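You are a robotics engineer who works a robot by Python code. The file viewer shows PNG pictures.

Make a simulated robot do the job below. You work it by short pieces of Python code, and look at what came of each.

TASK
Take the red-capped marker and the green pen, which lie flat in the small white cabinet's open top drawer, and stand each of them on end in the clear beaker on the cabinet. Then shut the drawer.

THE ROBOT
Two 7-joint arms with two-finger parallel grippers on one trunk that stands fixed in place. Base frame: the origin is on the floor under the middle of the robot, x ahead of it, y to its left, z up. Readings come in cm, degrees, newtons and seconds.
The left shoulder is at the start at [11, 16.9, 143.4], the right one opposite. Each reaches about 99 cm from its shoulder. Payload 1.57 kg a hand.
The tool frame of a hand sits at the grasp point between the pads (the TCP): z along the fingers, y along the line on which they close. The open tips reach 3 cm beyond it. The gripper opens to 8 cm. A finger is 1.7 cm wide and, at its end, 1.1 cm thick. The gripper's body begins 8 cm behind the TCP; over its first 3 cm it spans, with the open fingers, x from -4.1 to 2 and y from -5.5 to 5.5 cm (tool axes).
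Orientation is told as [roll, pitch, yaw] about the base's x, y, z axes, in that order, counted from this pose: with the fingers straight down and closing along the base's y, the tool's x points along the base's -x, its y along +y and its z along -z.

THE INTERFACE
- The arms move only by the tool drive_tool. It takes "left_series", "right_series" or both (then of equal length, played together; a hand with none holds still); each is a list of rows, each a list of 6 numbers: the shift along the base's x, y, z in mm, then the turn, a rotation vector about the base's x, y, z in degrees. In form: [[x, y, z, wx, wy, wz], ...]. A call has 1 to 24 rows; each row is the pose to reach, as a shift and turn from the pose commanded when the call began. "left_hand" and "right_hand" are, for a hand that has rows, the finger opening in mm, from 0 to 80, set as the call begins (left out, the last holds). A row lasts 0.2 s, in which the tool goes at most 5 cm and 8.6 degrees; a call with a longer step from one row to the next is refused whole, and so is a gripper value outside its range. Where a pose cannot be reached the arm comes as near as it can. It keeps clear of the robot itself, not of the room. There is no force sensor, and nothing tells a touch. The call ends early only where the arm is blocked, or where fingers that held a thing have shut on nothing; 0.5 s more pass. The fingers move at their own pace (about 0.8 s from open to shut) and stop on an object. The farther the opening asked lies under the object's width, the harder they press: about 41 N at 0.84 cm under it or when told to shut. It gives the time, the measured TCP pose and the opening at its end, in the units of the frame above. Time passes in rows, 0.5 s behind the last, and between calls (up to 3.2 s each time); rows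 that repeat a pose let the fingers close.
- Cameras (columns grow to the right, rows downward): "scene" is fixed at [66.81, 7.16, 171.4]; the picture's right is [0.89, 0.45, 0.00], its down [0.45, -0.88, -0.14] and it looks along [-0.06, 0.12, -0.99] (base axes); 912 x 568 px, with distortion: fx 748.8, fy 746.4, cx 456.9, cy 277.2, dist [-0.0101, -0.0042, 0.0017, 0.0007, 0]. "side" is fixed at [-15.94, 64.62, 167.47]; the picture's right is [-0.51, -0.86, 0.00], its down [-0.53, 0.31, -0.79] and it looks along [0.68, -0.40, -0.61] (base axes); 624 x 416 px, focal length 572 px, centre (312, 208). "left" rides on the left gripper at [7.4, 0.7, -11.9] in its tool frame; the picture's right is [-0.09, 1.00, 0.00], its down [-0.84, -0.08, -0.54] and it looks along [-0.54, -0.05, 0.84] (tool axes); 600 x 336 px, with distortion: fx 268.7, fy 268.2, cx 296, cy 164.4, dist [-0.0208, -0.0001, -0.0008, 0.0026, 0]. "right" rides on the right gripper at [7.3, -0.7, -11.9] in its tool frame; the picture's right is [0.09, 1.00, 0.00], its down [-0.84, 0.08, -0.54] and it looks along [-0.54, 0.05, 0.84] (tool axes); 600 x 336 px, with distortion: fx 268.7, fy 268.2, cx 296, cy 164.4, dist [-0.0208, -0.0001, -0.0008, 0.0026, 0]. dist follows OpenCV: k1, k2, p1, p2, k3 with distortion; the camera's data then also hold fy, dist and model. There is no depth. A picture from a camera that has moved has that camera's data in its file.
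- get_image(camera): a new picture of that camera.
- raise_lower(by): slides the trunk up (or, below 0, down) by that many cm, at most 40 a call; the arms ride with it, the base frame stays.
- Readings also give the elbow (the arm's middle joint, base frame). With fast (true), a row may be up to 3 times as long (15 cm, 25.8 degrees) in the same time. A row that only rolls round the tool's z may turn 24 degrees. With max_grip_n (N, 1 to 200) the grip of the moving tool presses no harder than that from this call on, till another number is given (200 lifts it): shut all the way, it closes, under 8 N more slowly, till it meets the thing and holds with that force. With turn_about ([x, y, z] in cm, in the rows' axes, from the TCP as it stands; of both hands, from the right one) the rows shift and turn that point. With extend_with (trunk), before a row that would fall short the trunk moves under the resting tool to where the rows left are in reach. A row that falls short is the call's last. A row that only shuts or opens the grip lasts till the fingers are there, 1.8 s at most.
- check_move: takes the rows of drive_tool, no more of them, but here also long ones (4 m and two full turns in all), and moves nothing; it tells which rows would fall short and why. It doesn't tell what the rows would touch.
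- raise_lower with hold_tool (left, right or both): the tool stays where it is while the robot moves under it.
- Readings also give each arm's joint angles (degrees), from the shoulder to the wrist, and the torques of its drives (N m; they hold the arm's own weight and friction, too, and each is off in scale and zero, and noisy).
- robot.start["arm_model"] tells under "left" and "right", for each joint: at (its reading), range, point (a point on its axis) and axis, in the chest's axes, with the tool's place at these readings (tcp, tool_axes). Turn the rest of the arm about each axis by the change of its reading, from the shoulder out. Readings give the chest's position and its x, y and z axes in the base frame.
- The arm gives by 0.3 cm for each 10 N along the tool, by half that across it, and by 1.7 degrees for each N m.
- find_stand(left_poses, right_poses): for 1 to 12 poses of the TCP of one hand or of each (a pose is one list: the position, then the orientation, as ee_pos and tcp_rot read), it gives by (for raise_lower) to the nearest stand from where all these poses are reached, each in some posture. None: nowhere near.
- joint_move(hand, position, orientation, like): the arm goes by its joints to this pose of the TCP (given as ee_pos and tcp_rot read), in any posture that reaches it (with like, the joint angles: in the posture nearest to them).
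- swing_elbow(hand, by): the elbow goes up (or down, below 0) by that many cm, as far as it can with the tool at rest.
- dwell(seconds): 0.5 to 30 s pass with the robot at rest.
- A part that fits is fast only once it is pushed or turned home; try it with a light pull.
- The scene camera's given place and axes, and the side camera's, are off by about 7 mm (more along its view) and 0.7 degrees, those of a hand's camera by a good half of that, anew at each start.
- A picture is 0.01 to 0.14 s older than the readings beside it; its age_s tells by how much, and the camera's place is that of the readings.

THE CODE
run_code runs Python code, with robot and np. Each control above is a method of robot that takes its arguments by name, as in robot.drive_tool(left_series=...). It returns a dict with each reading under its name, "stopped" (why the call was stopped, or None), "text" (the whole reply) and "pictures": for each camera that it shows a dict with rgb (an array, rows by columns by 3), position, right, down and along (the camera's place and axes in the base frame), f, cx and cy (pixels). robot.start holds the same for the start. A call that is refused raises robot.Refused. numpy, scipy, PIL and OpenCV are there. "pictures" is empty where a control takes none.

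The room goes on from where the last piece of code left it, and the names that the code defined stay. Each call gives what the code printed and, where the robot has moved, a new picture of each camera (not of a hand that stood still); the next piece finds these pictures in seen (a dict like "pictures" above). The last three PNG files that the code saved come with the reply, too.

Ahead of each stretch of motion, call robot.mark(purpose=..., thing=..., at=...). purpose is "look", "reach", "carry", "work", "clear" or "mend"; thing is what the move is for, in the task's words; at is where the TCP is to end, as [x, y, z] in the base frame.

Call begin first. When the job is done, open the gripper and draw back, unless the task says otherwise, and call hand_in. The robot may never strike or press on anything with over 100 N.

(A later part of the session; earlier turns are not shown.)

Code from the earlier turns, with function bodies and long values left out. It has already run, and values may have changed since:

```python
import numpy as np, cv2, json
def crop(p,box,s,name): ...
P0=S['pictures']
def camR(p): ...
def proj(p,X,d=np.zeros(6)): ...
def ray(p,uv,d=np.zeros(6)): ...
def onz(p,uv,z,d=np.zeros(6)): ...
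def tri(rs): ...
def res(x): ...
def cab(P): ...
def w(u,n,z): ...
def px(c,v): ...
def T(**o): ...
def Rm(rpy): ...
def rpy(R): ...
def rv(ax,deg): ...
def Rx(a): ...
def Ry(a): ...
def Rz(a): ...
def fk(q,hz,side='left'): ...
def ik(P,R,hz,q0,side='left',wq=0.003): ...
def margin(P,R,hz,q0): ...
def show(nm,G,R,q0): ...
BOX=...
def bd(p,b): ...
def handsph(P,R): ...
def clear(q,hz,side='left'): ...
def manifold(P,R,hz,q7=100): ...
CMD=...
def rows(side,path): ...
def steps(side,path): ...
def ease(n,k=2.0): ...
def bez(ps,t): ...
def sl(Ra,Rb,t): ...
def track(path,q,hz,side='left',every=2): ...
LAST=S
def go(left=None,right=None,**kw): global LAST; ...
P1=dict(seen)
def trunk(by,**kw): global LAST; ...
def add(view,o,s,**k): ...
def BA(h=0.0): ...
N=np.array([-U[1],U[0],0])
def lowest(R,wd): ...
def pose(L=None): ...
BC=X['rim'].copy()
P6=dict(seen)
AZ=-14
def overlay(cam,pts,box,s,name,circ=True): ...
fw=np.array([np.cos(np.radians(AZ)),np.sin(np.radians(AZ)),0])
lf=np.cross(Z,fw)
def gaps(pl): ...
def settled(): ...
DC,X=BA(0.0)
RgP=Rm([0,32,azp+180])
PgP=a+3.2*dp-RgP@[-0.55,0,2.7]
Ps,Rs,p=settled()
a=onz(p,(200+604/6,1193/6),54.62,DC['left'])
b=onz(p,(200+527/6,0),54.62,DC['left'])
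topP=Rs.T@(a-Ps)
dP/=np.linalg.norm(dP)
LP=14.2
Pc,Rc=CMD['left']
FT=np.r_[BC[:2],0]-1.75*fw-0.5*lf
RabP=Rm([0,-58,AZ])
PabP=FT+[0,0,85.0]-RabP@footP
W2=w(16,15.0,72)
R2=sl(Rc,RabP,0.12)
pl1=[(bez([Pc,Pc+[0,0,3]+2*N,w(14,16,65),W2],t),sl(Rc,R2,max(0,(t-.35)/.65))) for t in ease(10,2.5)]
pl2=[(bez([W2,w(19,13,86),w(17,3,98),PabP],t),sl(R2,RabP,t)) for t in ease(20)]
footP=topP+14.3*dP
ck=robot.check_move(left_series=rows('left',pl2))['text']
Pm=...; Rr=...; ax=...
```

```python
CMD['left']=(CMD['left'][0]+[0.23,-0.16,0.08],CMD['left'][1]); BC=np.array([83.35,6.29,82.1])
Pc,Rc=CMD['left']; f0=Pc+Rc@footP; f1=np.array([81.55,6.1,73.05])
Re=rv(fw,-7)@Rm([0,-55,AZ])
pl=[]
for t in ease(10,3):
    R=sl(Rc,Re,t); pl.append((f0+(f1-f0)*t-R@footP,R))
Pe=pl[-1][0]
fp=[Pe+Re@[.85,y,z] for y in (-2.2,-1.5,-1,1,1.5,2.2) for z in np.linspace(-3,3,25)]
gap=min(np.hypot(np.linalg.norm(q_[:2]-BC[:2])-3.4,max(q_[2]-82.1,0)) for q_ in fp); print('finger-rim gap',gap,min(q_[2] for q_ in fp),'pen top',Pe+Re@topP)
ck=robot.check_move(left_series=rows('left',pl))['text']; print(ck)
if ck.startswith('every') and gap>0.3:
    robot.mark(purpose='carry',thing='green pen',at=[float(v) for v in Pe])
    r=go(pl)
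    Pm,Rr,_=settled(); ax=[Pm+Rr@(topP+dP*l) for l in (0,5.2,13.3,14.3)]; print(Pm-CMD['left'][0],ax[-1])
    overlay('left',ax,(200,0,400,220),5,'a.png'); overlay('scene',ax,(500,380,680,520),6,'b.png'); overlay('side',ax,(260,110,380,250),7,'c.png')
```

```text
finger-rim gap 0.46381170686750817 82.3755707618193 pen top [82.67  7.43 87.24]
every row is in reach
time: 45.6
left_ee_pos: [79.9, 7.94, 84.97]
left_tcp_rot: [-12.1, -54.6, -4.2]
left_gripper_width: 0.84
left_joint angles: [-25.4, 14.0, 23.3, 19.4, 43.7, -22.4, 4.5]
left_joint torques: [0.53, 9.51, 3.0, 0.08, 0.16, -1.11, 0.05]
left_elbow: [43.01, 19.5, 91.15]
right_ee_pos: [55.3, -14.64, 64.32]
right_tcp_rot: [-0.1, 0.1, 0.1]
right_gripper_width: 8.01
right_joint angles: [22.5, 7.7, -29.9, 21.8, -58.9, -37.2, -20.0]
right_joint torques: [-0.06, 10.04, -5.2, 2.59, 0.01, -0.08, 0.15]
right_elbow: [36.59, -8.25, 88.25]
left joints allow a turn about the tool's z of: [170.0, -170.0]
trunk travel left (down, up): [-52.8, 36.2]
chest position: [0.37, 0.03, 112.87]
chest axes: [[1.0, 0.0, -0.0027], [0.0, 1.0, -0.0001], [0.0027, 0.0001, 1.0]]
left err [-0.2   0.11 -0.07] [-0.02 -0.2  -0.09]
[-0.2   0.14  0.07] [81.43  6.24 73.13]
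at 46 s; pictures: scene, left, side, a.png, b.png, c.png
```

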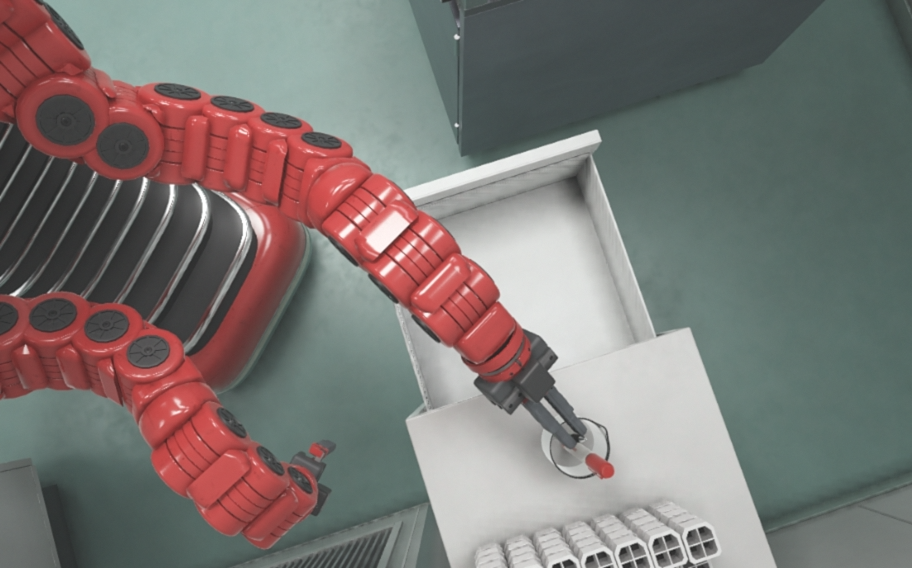

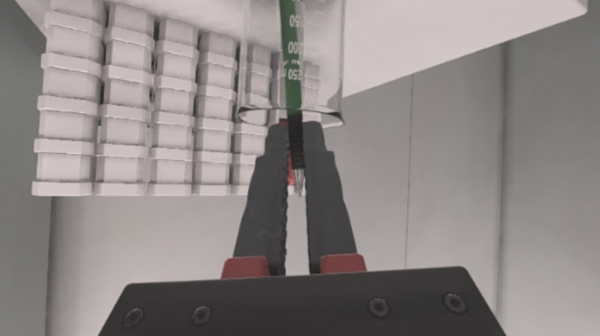

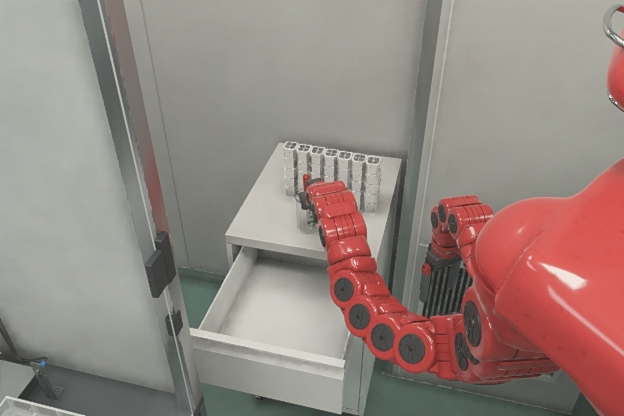

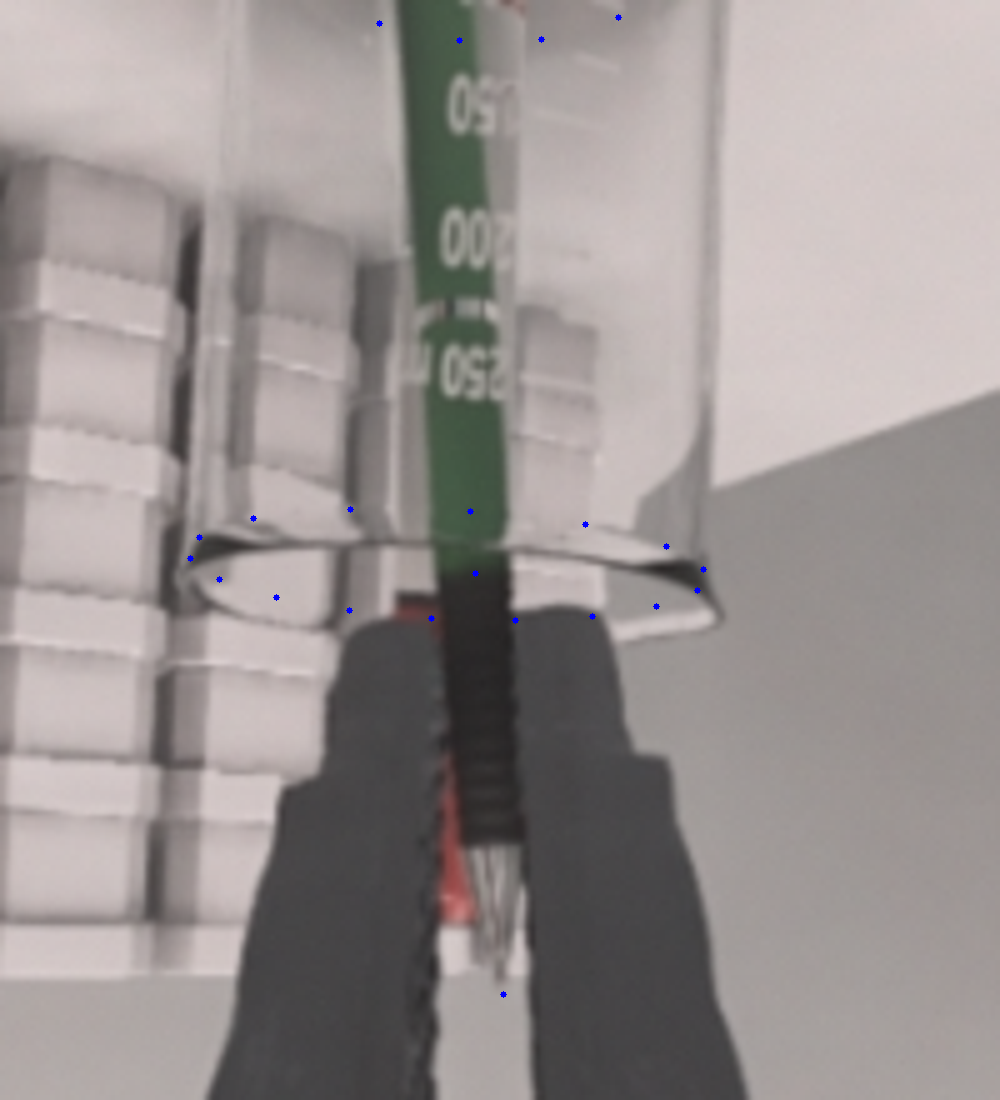

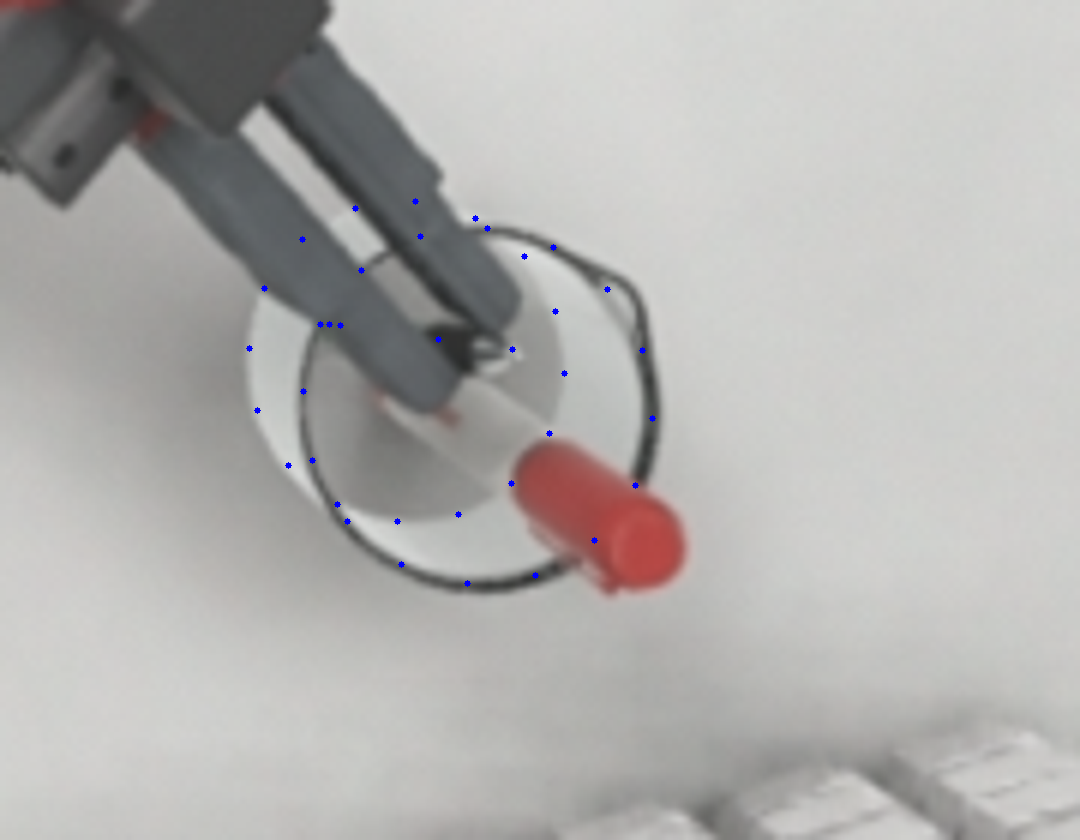

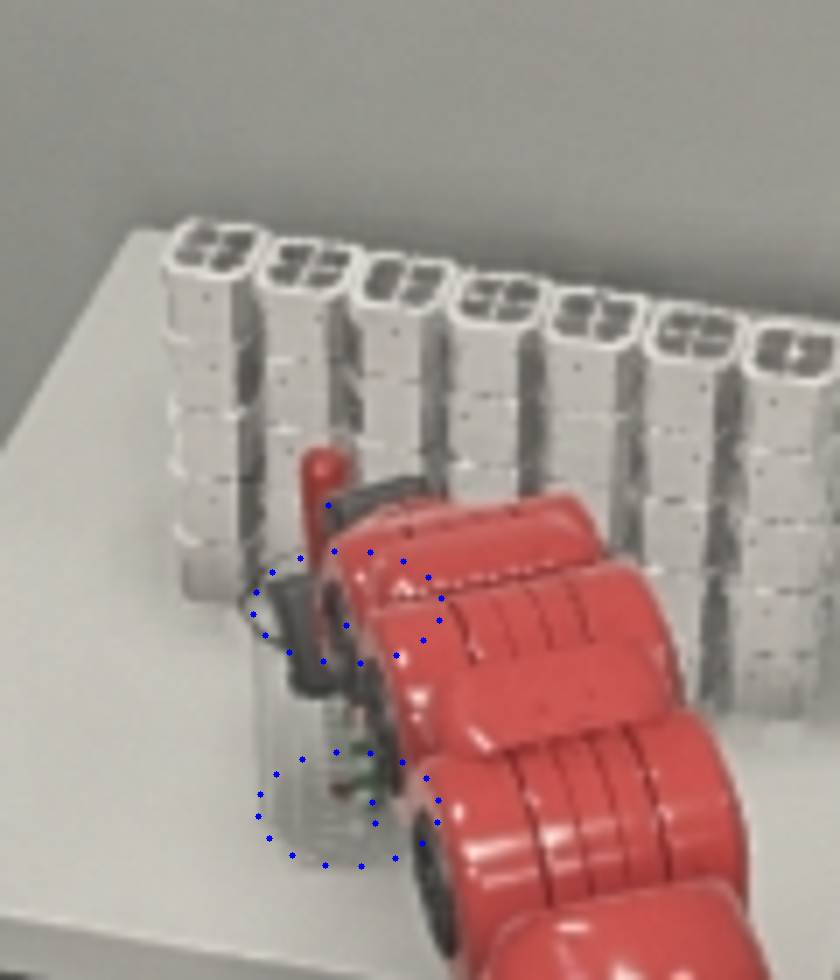

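```python
Pc,Rc=CMD['left']; Pb=Pc-6*Rc[:,2]
pl=[(Pc,Rc)]+[(Pc+(Pb-Pc)*t,Rc) for t in (0.08,0.3,0.62,0.88,1)]
robot.mark(purpose='clear',thing='green pen',at=[float(v) for v in Pb])
r=go(pl,left_hand=20)
overlay('left',[],(150,0,450,200),4,'a.png',False); overlay('scene',[],(500,380,680,520),6,'b.png'); overlay('side',[],(180,160,400,416),4,'c.png',False)
```

```text
time: 47.4
left_ee_pos: [75.42, 9.58, 88.48]
left_tcp_rot: [-12.5, -54.1, -3.8]
left_gripper_width: 2.01
left_joint angles: [-18.8, 12.3, 26.6, 24.4, 51.7, -25.4, 14.9]
left_joint torques: [0.5, 13.35, 3.03, 2.53, -0.1, 0.74, -0.01]
left_elbow: [40.64, 23.31, 92.84]
right_ee_pos: [55.31, -14.64, 64.32]
right_tcp_rot: [-0.1, 0.2, 0.1]
right_gripper_width: 8.01
right_joint angles: [22.6, 7.7, -29.9, 21.8, -58.8, -37.2, -19.9]
right_joint torques: [-0.44, 9.65, -5.22, 2.01, -0.08, -0.15, 0.02]
right_elbow: [36.59, -8.25, 88.25]
left joints allow a turn about the tool's z of: [180.0, -200.0]
trunk travel left (down, up): [-52.8, 36.2]
chest position: [0.37, 0.05, 112.86]
chest axes: [[1.0, 0.0, -0.0027], [0.0, 1.0, -0.0002], [0.0027, 0.0002, 1.0]]
left err [-0.01  0.16  0.02] [-0.22  0.31 -0.01]
at 47 s; pictures: scene, left, side, a.png, b.png, c.png
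```

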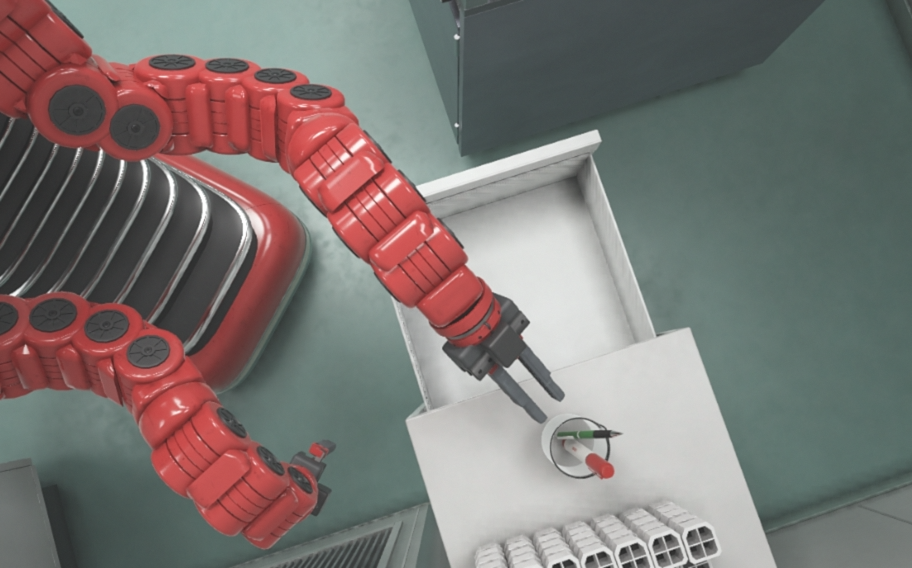

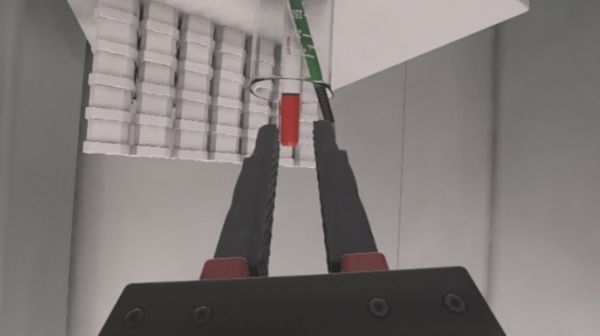

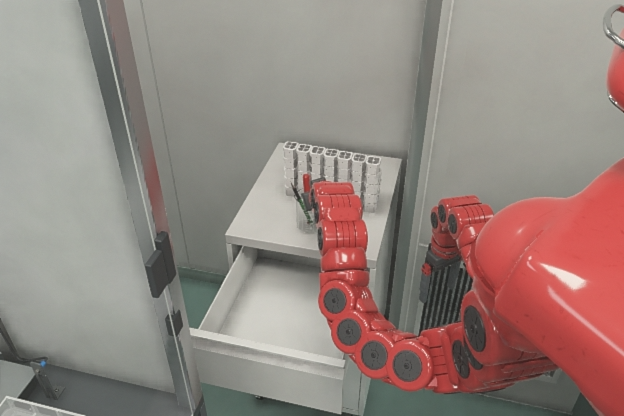

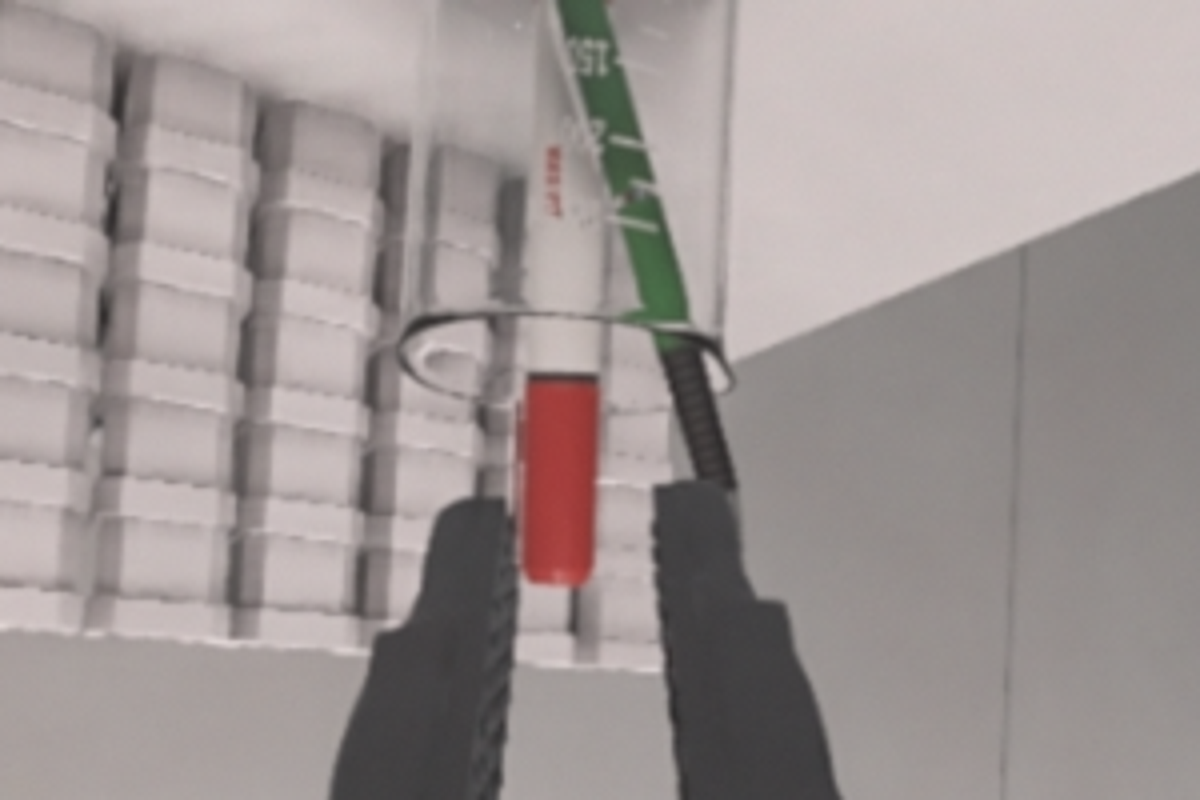

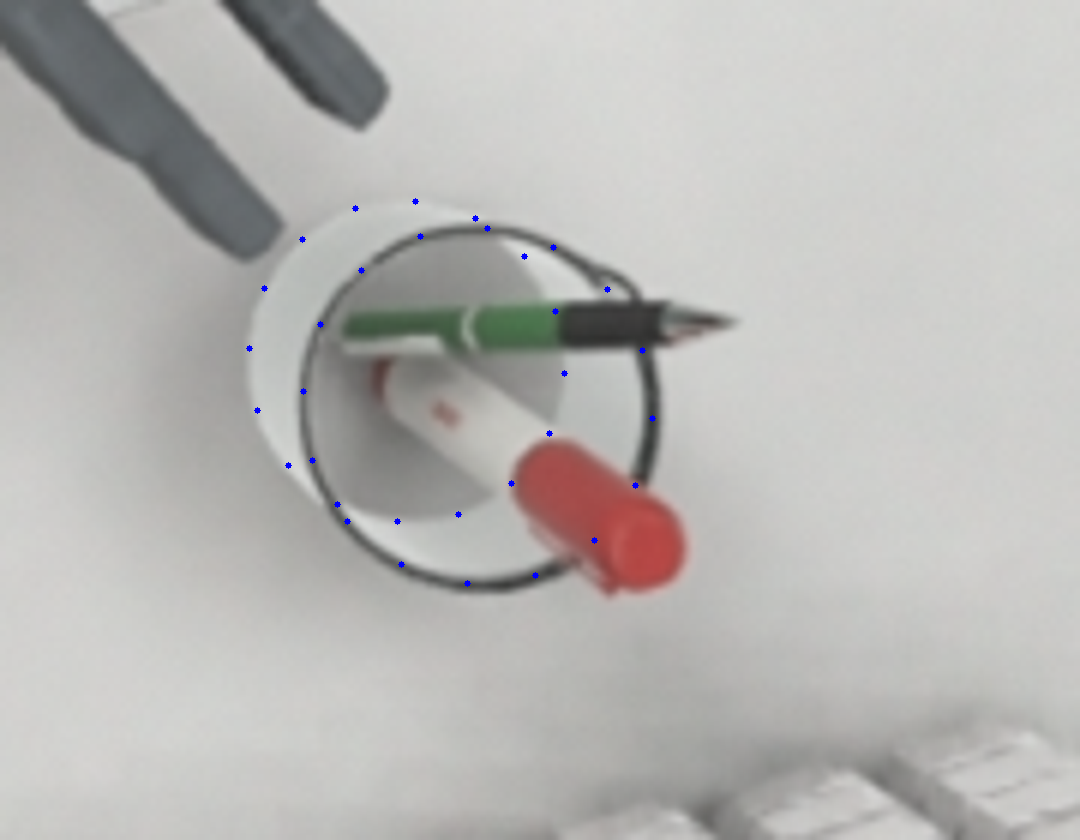

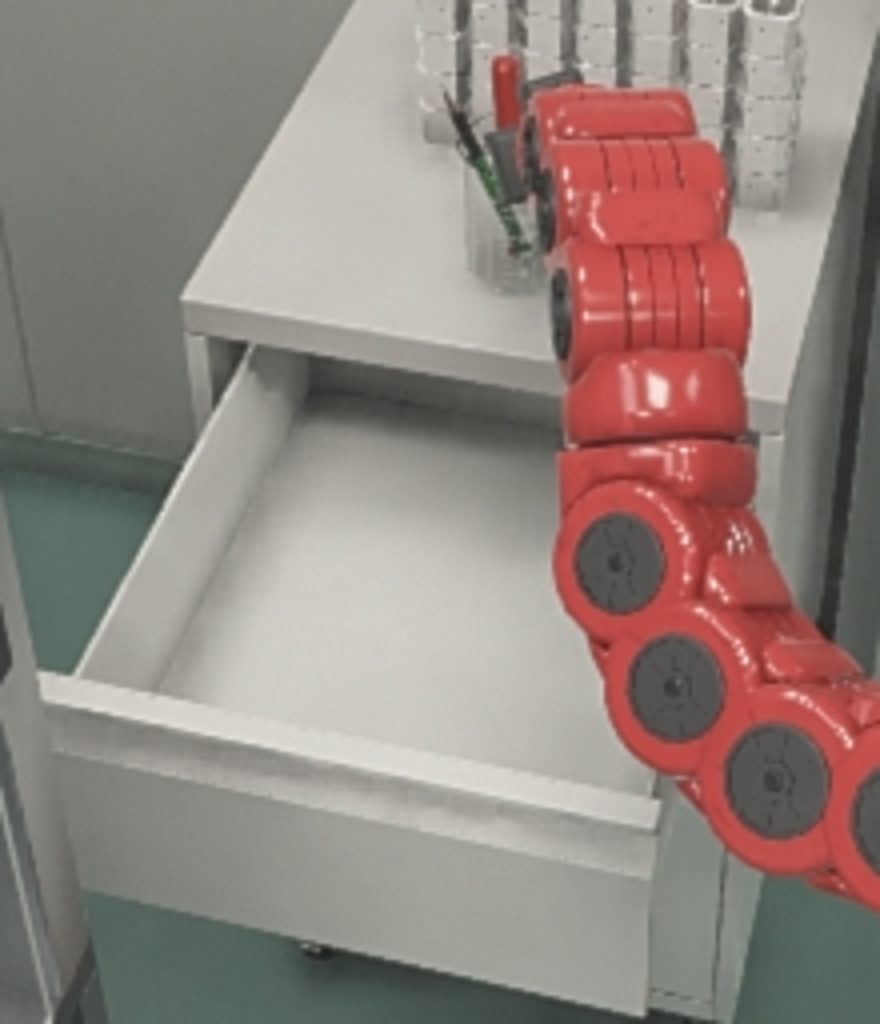

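```python
A=X['A'].copy(); U=X['B']-X['A']; U[2]=0; U/=np.linalg.norm(U); N=np.array([-U[1],U[0],0])
print({k:cab(X[k]) for k in ('C','Ci','D','Di')})
sd=seen['side']
def onn(p,uv,n,d):
    c,v=ray(p,uv,d); return c+v*(n-(c-A)@N)/(v@N)
def onu(p,uv,u,d):
    c,v=ray(p,uv,d); return c+v*(u-(c-A)@U)/(v@U)
for v in [(658,800),(658,828),(655,877),(648,1015)]:
    uv=np.array([180,160])+np.array(v)/4; print(v,cab(onn(sd,uv,30.1,DC['side'])))
for v in [(784,400),(783,433),(722,1020)]:
    uv=np.array([180,160])+np.array(v)/4; print('cab',v,cab(onn(sd,uv,0,DC['side'])))
for uv in [(118,0),(160,200),(190,330),(204,410)]: print('post',cab(onu(sd,uv,24.6,DC['side'])))
for uv in [(461,155),(459,80),(457,5)]: print('post scene',cab(onn(seen['scene'],uv,52,DC['scene'])))
print('panel',[cab(onz(P0['left'],(240+x/4,y/4),0,DC['left'])) for x,y in [(512,0),(848,372)]])
hz=112.86
for u in (15,19):
  for th in (20,28,36):
    for az in (-45,-25):
      R=Rm([0,-th,az]); Ps=w(u,33,62)-3*R[:,2]; Ph=w(u,30,72.5)-3*R[:,2]; Pe=w(u,0,62)-3*R[:,2]
      q,e=ik(Ps,R,hz,np.array([15,8,20,22,60,-30,-40.])); q2,e2=ik(Ph,R,hz,q)
      print(u,th,az,q.round(),round(e,1),round(e2,1),clear(q,hz),'end margin',margin(Pe,R,hz,np.array([10,20,0,0,30,-20,-50.]))[7].round(1))
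crop(sd,(180,300,400,416),6,'a.png'); crop(seen['scene'],(380,0,640,230),5,'b.png')
```

```text
{'C': array([ 1.61, 30.1 , 69.25]), 'Ci': array([ 1.61, 28.33, 69.46]), 'D': array([37.43, 30.17, 69.25]), 'Di': array([37.45, 28.38, 69.4 ])}
(658, 800) [ 1.58 30.1  71.72]
(658, 828) [ 1.5  30.1  69.45]
(655, 877) [ 1.52 30.1  65.28]
(648, 1015) [ 1.5  30.1  52.55]
cab (784, 400) [ 0.16 -0.   72.64]
cab (783, 433) [ 0.04 -0.   69.91]
cab (722, 1020) [0.6  0.   6.38]
post [ 24.6   48.59 148.03]
post [ 24.6   48.44 121.57]
post [24.6  47.51 94.15]
post [24.6  48.18 72.26]
post scene [24.74 52.   -0.73]
post scene [24.08 52.   45.8 ]
post scene [23.7  52.   73.12]
panel [array([45.56, 50.35,  0.  ]), array([101.75,  50.63,   0.  ])]
15 20 -45 [ 22.   6.  23.  25.  66. -35. -52.] 0.0 0.0 [(7.0, 'unit', 12), (3.5, 'front', 6)] end margin 2.0
15 20 -25 [ 24.   4.  22.  28.  61. -34. -28.] 0.0 0.0 [(9.6, 'unit', 12), (3.4, 'front', 6)] end margin 3.8
15 28 -45 [ 27.   6.  21.  25.  71. -33. -58.] 0.0 0.0 [(5.3, 'unit', 12), (4.6, 'front', 6)] end margin 3.8
15 28 -25 [ 30.   3.  22.  28.  65. -31. -33.] 0.0 0.0 [(9.2, 'unit', 12), (4.3, 'front', 6)] end margin 6.4
15 36 -45 [ 32.   5.  20.  24.  75. -32. -65.] 0.0 0.0 [(4.4, 'unit', 12), (5.5, 'front', 6)] end margin 5.2
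15 36 -25 [ 34.   2.  21.  28.  70. -28. -40.] 0.0 0.0 [(9.4, 'unit', 12), (5.2, 'front', 6)] end margin 8.6
19 20 -45 [ 18.   8.  23.  22.  63. -35. -59.] 0.0 0.0 [(4.2, 'unit', 11), (2.4, 'unit', 4)] end margin -0.9
19 20 -25 [ 19.   6.  23.  25.  61. -33. -34.] 0.0 0.0 [(6.5, 'unit', 12), (3.4, 'front', 6)] end margin 1.0
19 28 -45 [ 23.   8.  21.  21.  68. -33. -64.] 0.0 0.0 [(2.0, 'unit', 12), (1.8, 'unit', 4)] end margin 0.8
19 28 -25 [ 25.   5.  22.  25.  65. -30. -38.] 0.0 0.0 [(5.6, 'unit', 12), (4.3, 'front', 6)] end margin 3.6
19 36 -45 [ 29.   8.  19.  20.  72. -33. -71.] 0.0 0.0 [(0.5, 'unit', 12), (1.7, 'unit', 4)] end margin 2.0
19 36 -25 [ 30.   4.  21.  25.  70. -28. -44.] 0.0 0.0 [(5.5, 'unit', 12), (5.2, 'front', 6)] end margin 5.7
at 47 s; pictures: a.png, b.png
```

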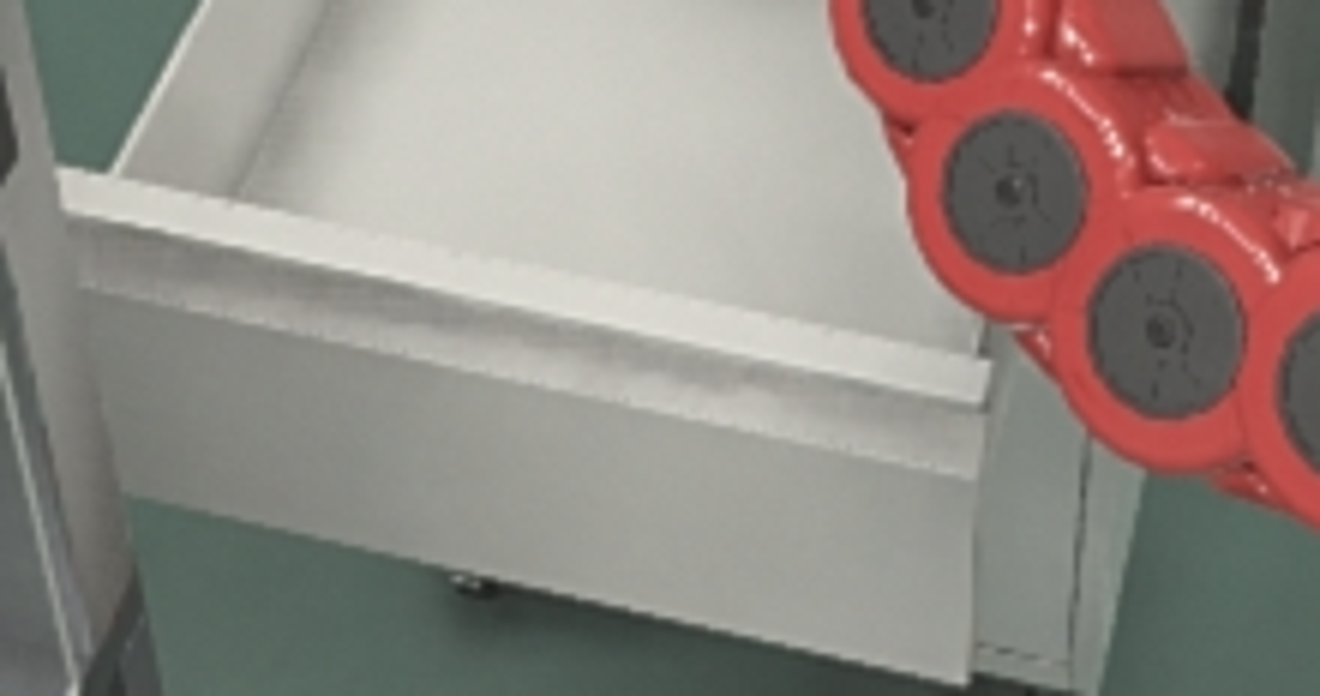

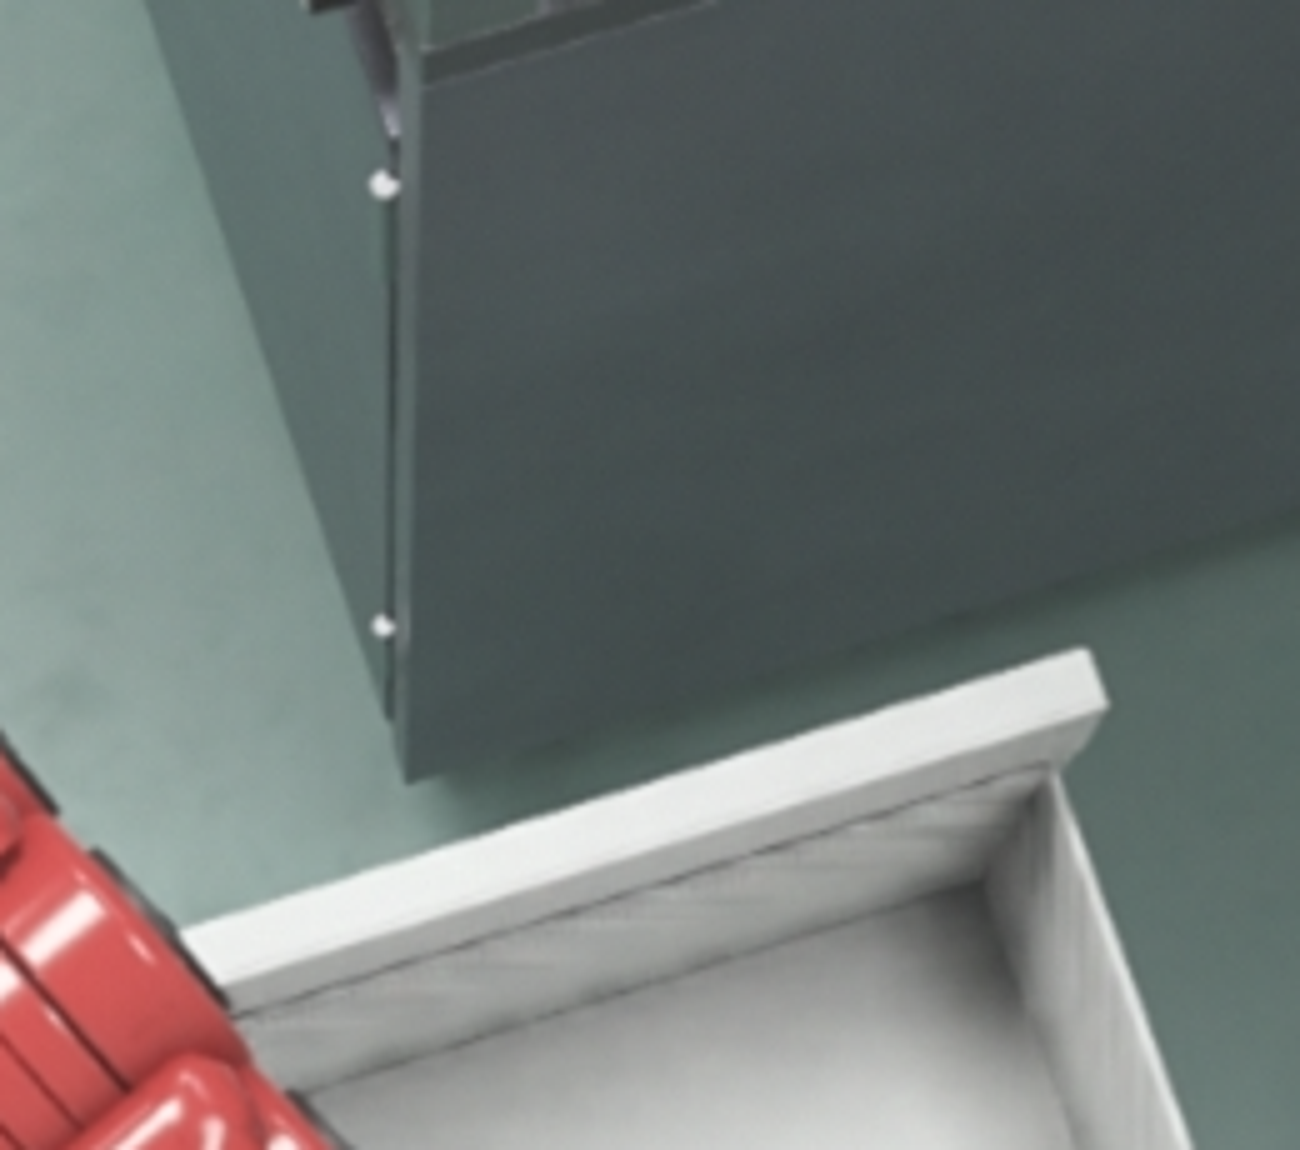

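```python
for v in [(777,870),(757,1150)]: print('lower drawer edge',cab(onu(P0['side'],np.array([170,120])+np.array(v)/4,1.55,DC['side'])))
BOX['unit']=((23,110),(48,120),(0,220))
Rpu=Rm([0,-34,-30])
tipc=[np.array([x,y,2.95]) for x in (-.78,.78) for y in (-.9,.9)]
lead=min(tipc,key=lambda c:(Rpu@c)@N); print(lead)
def Ppush(n): return w(15,n,62.5)-Rpu@lead
Pc,Rc=CMD['left']; print(cab(Pc),cab(Ppush(32)))
def arc(ps,n,k):
    ts=np.linspace(0,1,300); Q=np.array([bez(ps,t) for t in ts]); s=np.r_[0,np.cumsum(np.linalg.norm(np.diff(Q,axis=0),axis=1))]
    return [(bez(ps,np.interp(e*s[-1],s,ts)),e) for e in ease(n,k)]
pl=[(p,sl(Rc,Rpu,min(1,e*1.4))) for p,e in arc([Pc,w(16,24,86),Ppush(32)+3.5*N+[0,0,19],Ppush(32)],16,3)]
print(steps('left',pl)); q=track(pl,LAST['left_joint angles'],112.86); print(gaps(pl))
pp=[(Ppush(n_),Rpu) for n_ in (24,16,8,0,-0.8)]
print(robot.check_move(left_series=rows('left',pl+pp))['text'])
B0=dict(BOX); [BOX.pop(k) for k in ('front','sideA','sideB')]; q=track(pp,q,112.86,every=1); BOX.update(B0)
crop(P1['right'],(300,0,600,200),5,'a.png'); crop(P6['right'],(300,40,600,280),5,'b.png')
```

```text
lower drawer edge [ 1.55 -0.9  42.33]
lower drawer edge [ 1.55 -3.17  5.36]
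[-0.78 -0.9   2.95]
[15.69 -1.09 88.46] [15.27 34.45 64.51]
(np.float64(3.8767926077362174), np.float64(3.0140702341371477))
0 [15.7 -0.4 88.4] [-18.  12.  27.  24.  52. -25.  14.] 0.0 [(18.0, 'front', 7), (10.9, 'beaker', 6)]
2 [15.7  4.7 87.9] [ -8.  11.  27.  27.  60. -27.  12.] 0.0 [(18.1, 'unit', 8), (14.5, 'beaker', 6)]
4 [15.8 12.4 86.9] [  7.  11.  26.  30.  71. -30.   7.] 0.0 [(14.9, 'unit', 9), (17.9, 'front', 4)]
6 [15.7 20.  85.4] [ 21.  11.  25.  31.  81. -32.  -1.] 0.0 [(12.1, 'unit', 11), (15.7, 'unit', 4)]
8 [15.6 27.3 82.8] [ 31.  10.  25.  31.  87. -33. -12.] 0.0 [(9.1, 'unit', 12), (10.4, 'unit', 4)]
10 [15.4 33.  77.7] [ 36.   8.  26.  30.  88. -33. -25.] 0.0 [(6.5, 'unit', 12), (7.6, 'unit', 2)]
12 [15.3 35.  70.3] [ 33.   5.  28.  28.  84. -30. -37.] 0.0 [(6.2, 'unit', 12), (6.1, 'unit', 2)]
14 [15.3 34.6 65.1] [ 27.   3.  27.  26.  80. -27. -43.] 0.0 [(6.2, 'unit', 12), (5.1, 'front', 6)]
15 [15.3 34.5 64.5] [ 26.   3.  27.  26.  80. -27. -43.] 0.0 [(6.3, 'unit', 12), (5.0, 'front', 6)]
[(3.3, 'beaker'), (4.3, 'beaker'), (6.7, 'beaker'), (10.1, 'beaker'), (13.7, 'beaker'), (16.1, 'top'), (15.1, 'front'), (12.1, 'front'), (9.3, 'front'), (6.7, 'front'), (3.8, 'front'), (1.3, 'front'), (0.9, 'front'), (0.7, 'front'), (0.4, 'front'), (0.3, 'front')]
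every row is in reach
0 [15.3 26.5 64.5] [ 14.   4.  25.  25.  71. -26. -34.] 0.01 [(9.9, 'unit', 11), (10.5, 'unit', 4)]
1 [15.3 18.5 64.5] [  1.   5.  22.  23.  61. -26. -28.] 0.0 [(14.2, 'unit', 10), (16.3, 'unit', 4)]
2 [15.3 10.5 64.5] [-11.   8.  20.  20.  53. -25. -26.] 0.0 [(18.8, 'unit', 10), (11.2, 'top', 6)]
3 [15.3  2.5 64.5] [-20.  12.  18.  15.  44. -23. -29.] 0.01 [(12.4, 'top', 12), (3.2, 'top', 6)]
4 [15.3  1.7 64.5] [-21.  13.  17.  14.  43. -23. -30.] 0.0 [(11.8, 'top', 12), (2.4, 'top', 6)]
at 47 s; pictures: scene, side, a.png, b.png
```

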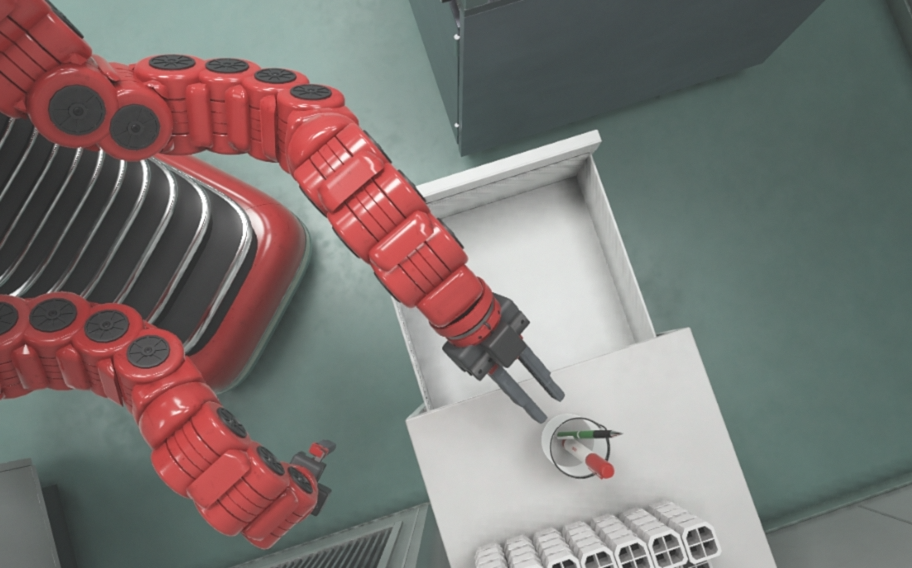

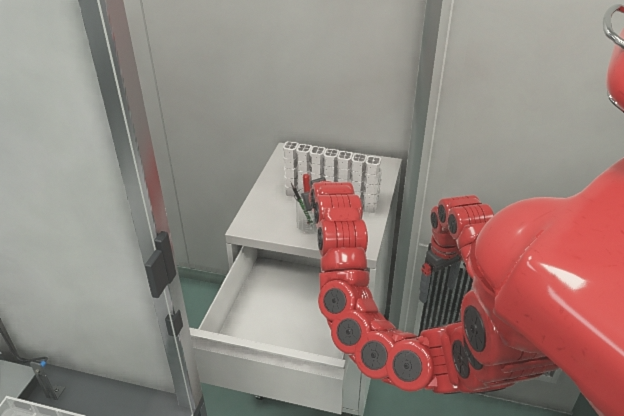

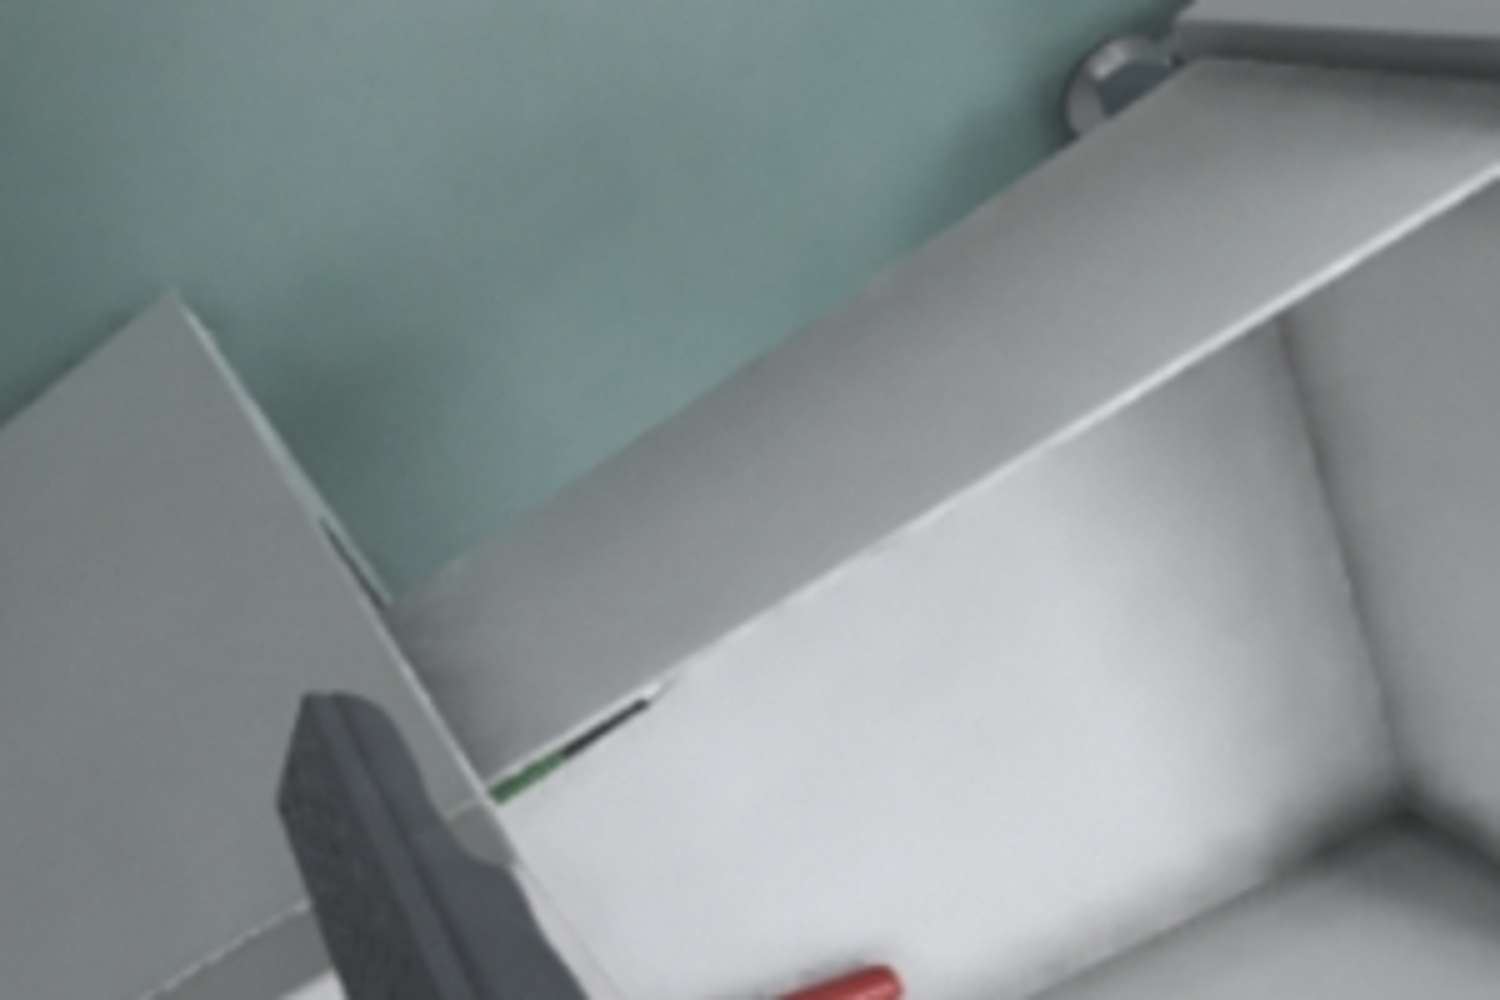

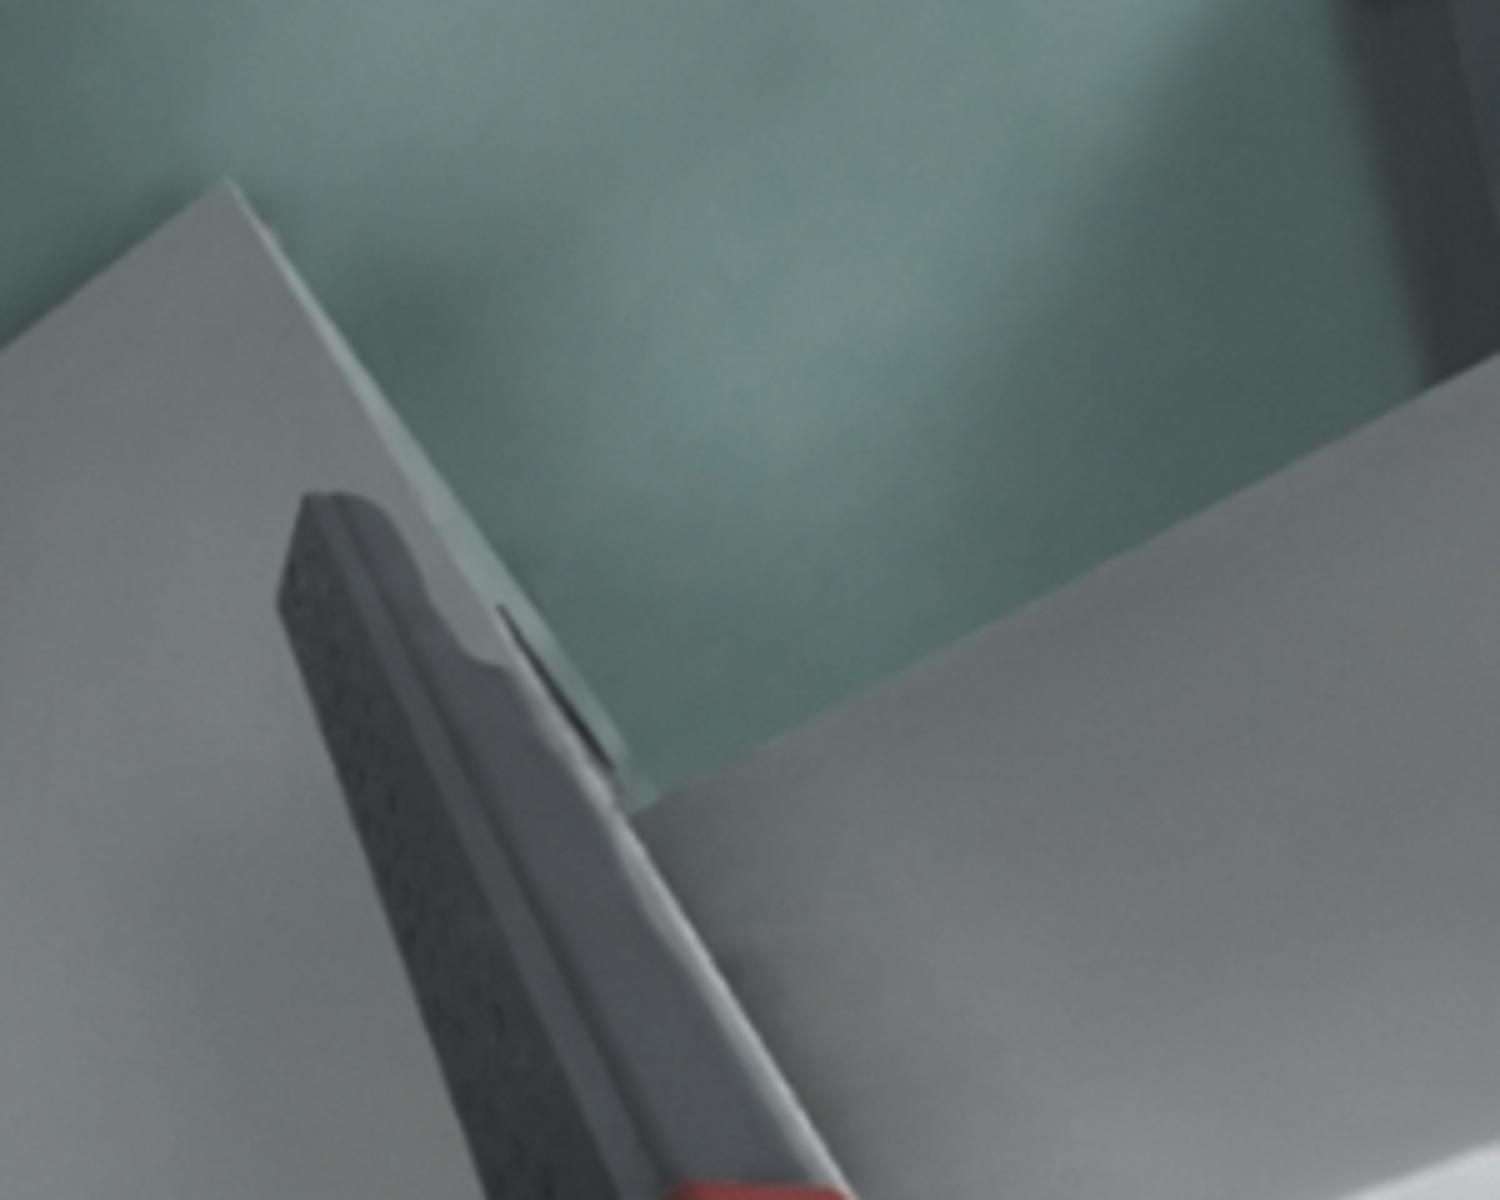

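```python
pl=[(p,sl(Rc,Rpu,min(1,e*1.4))) for p,e in arc([Pc,w(16,24,86),Ppush(32)+4.2*N+[0,0,19],Ppush(32)],16,3)]
ck=robot.check_move(left_series=rows('left',pl))['text']; print(ck)
if ck.startswith('every'):
    robot.mark(purpose='reach',thing='top drawer',at=[float(v) for v in Ppush(32)])
    r=go(pl,left_hand=0)
    Pm,Rr,_=settled(); print(cab(Pm+Rr@lead),clear(r['left_joint angles'],112.86))
    overlay('scene',[Pm+Rr@lead,X['C'],X['D']],(340,90,640,260),4,'a.png',False)
```

```text
every row is in reach
time: 51.2
left_ee_pos: [49.91, 34.57, 64.55]
left_tcp_rot: [-0.3, -33.6, -30.1]
left_gripper_width: 0.0
left_joint angles: [26.3, 2.7, 27.6, 25.9, 81.2, -27.1, -43.2]
left_joint torques: [0.01, 8.71, 2.99, 1.78, 0.62, 0.22, 0.05]
left_elbow: [18.27, 38.2, 83.47]
right_ee_pos: [55.3, -14.61, 64.33]
right_tcp_rot: [-0.1, 0.2, 0.1]
right_gripper_width: 8.01
right_joint angles: [22.7, 7.7, -29.9, 21.7, -58.7, -37.2, -19.8]
right_joint torques: [-0.05, 10.16, -5.38, 2.62, -0.05, -0.07, 0.02]
right_elbow: [37.02, -8.19, 88.02]
left joints allow a turn about the tool's z of: [120.0, -220.0]
trunk travel left (down, up): [-52.8, 36.2]
chest position: [0.24, 0.08, 112.83]
chest axes: [[1.0, 0.0, -0.0021], [0.0, 1.0, -0.0007], [0.0021, 0.0007, 1.0]]
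left err [-0.17  0.23  0.04] [-0.02  0.47 -0.27]
[15.03 32.17 62.56] [(6.3, 'unit', 12), (5.3, 'front', 6)]
at 51 s; pictures: scene, left, side, a.png
```

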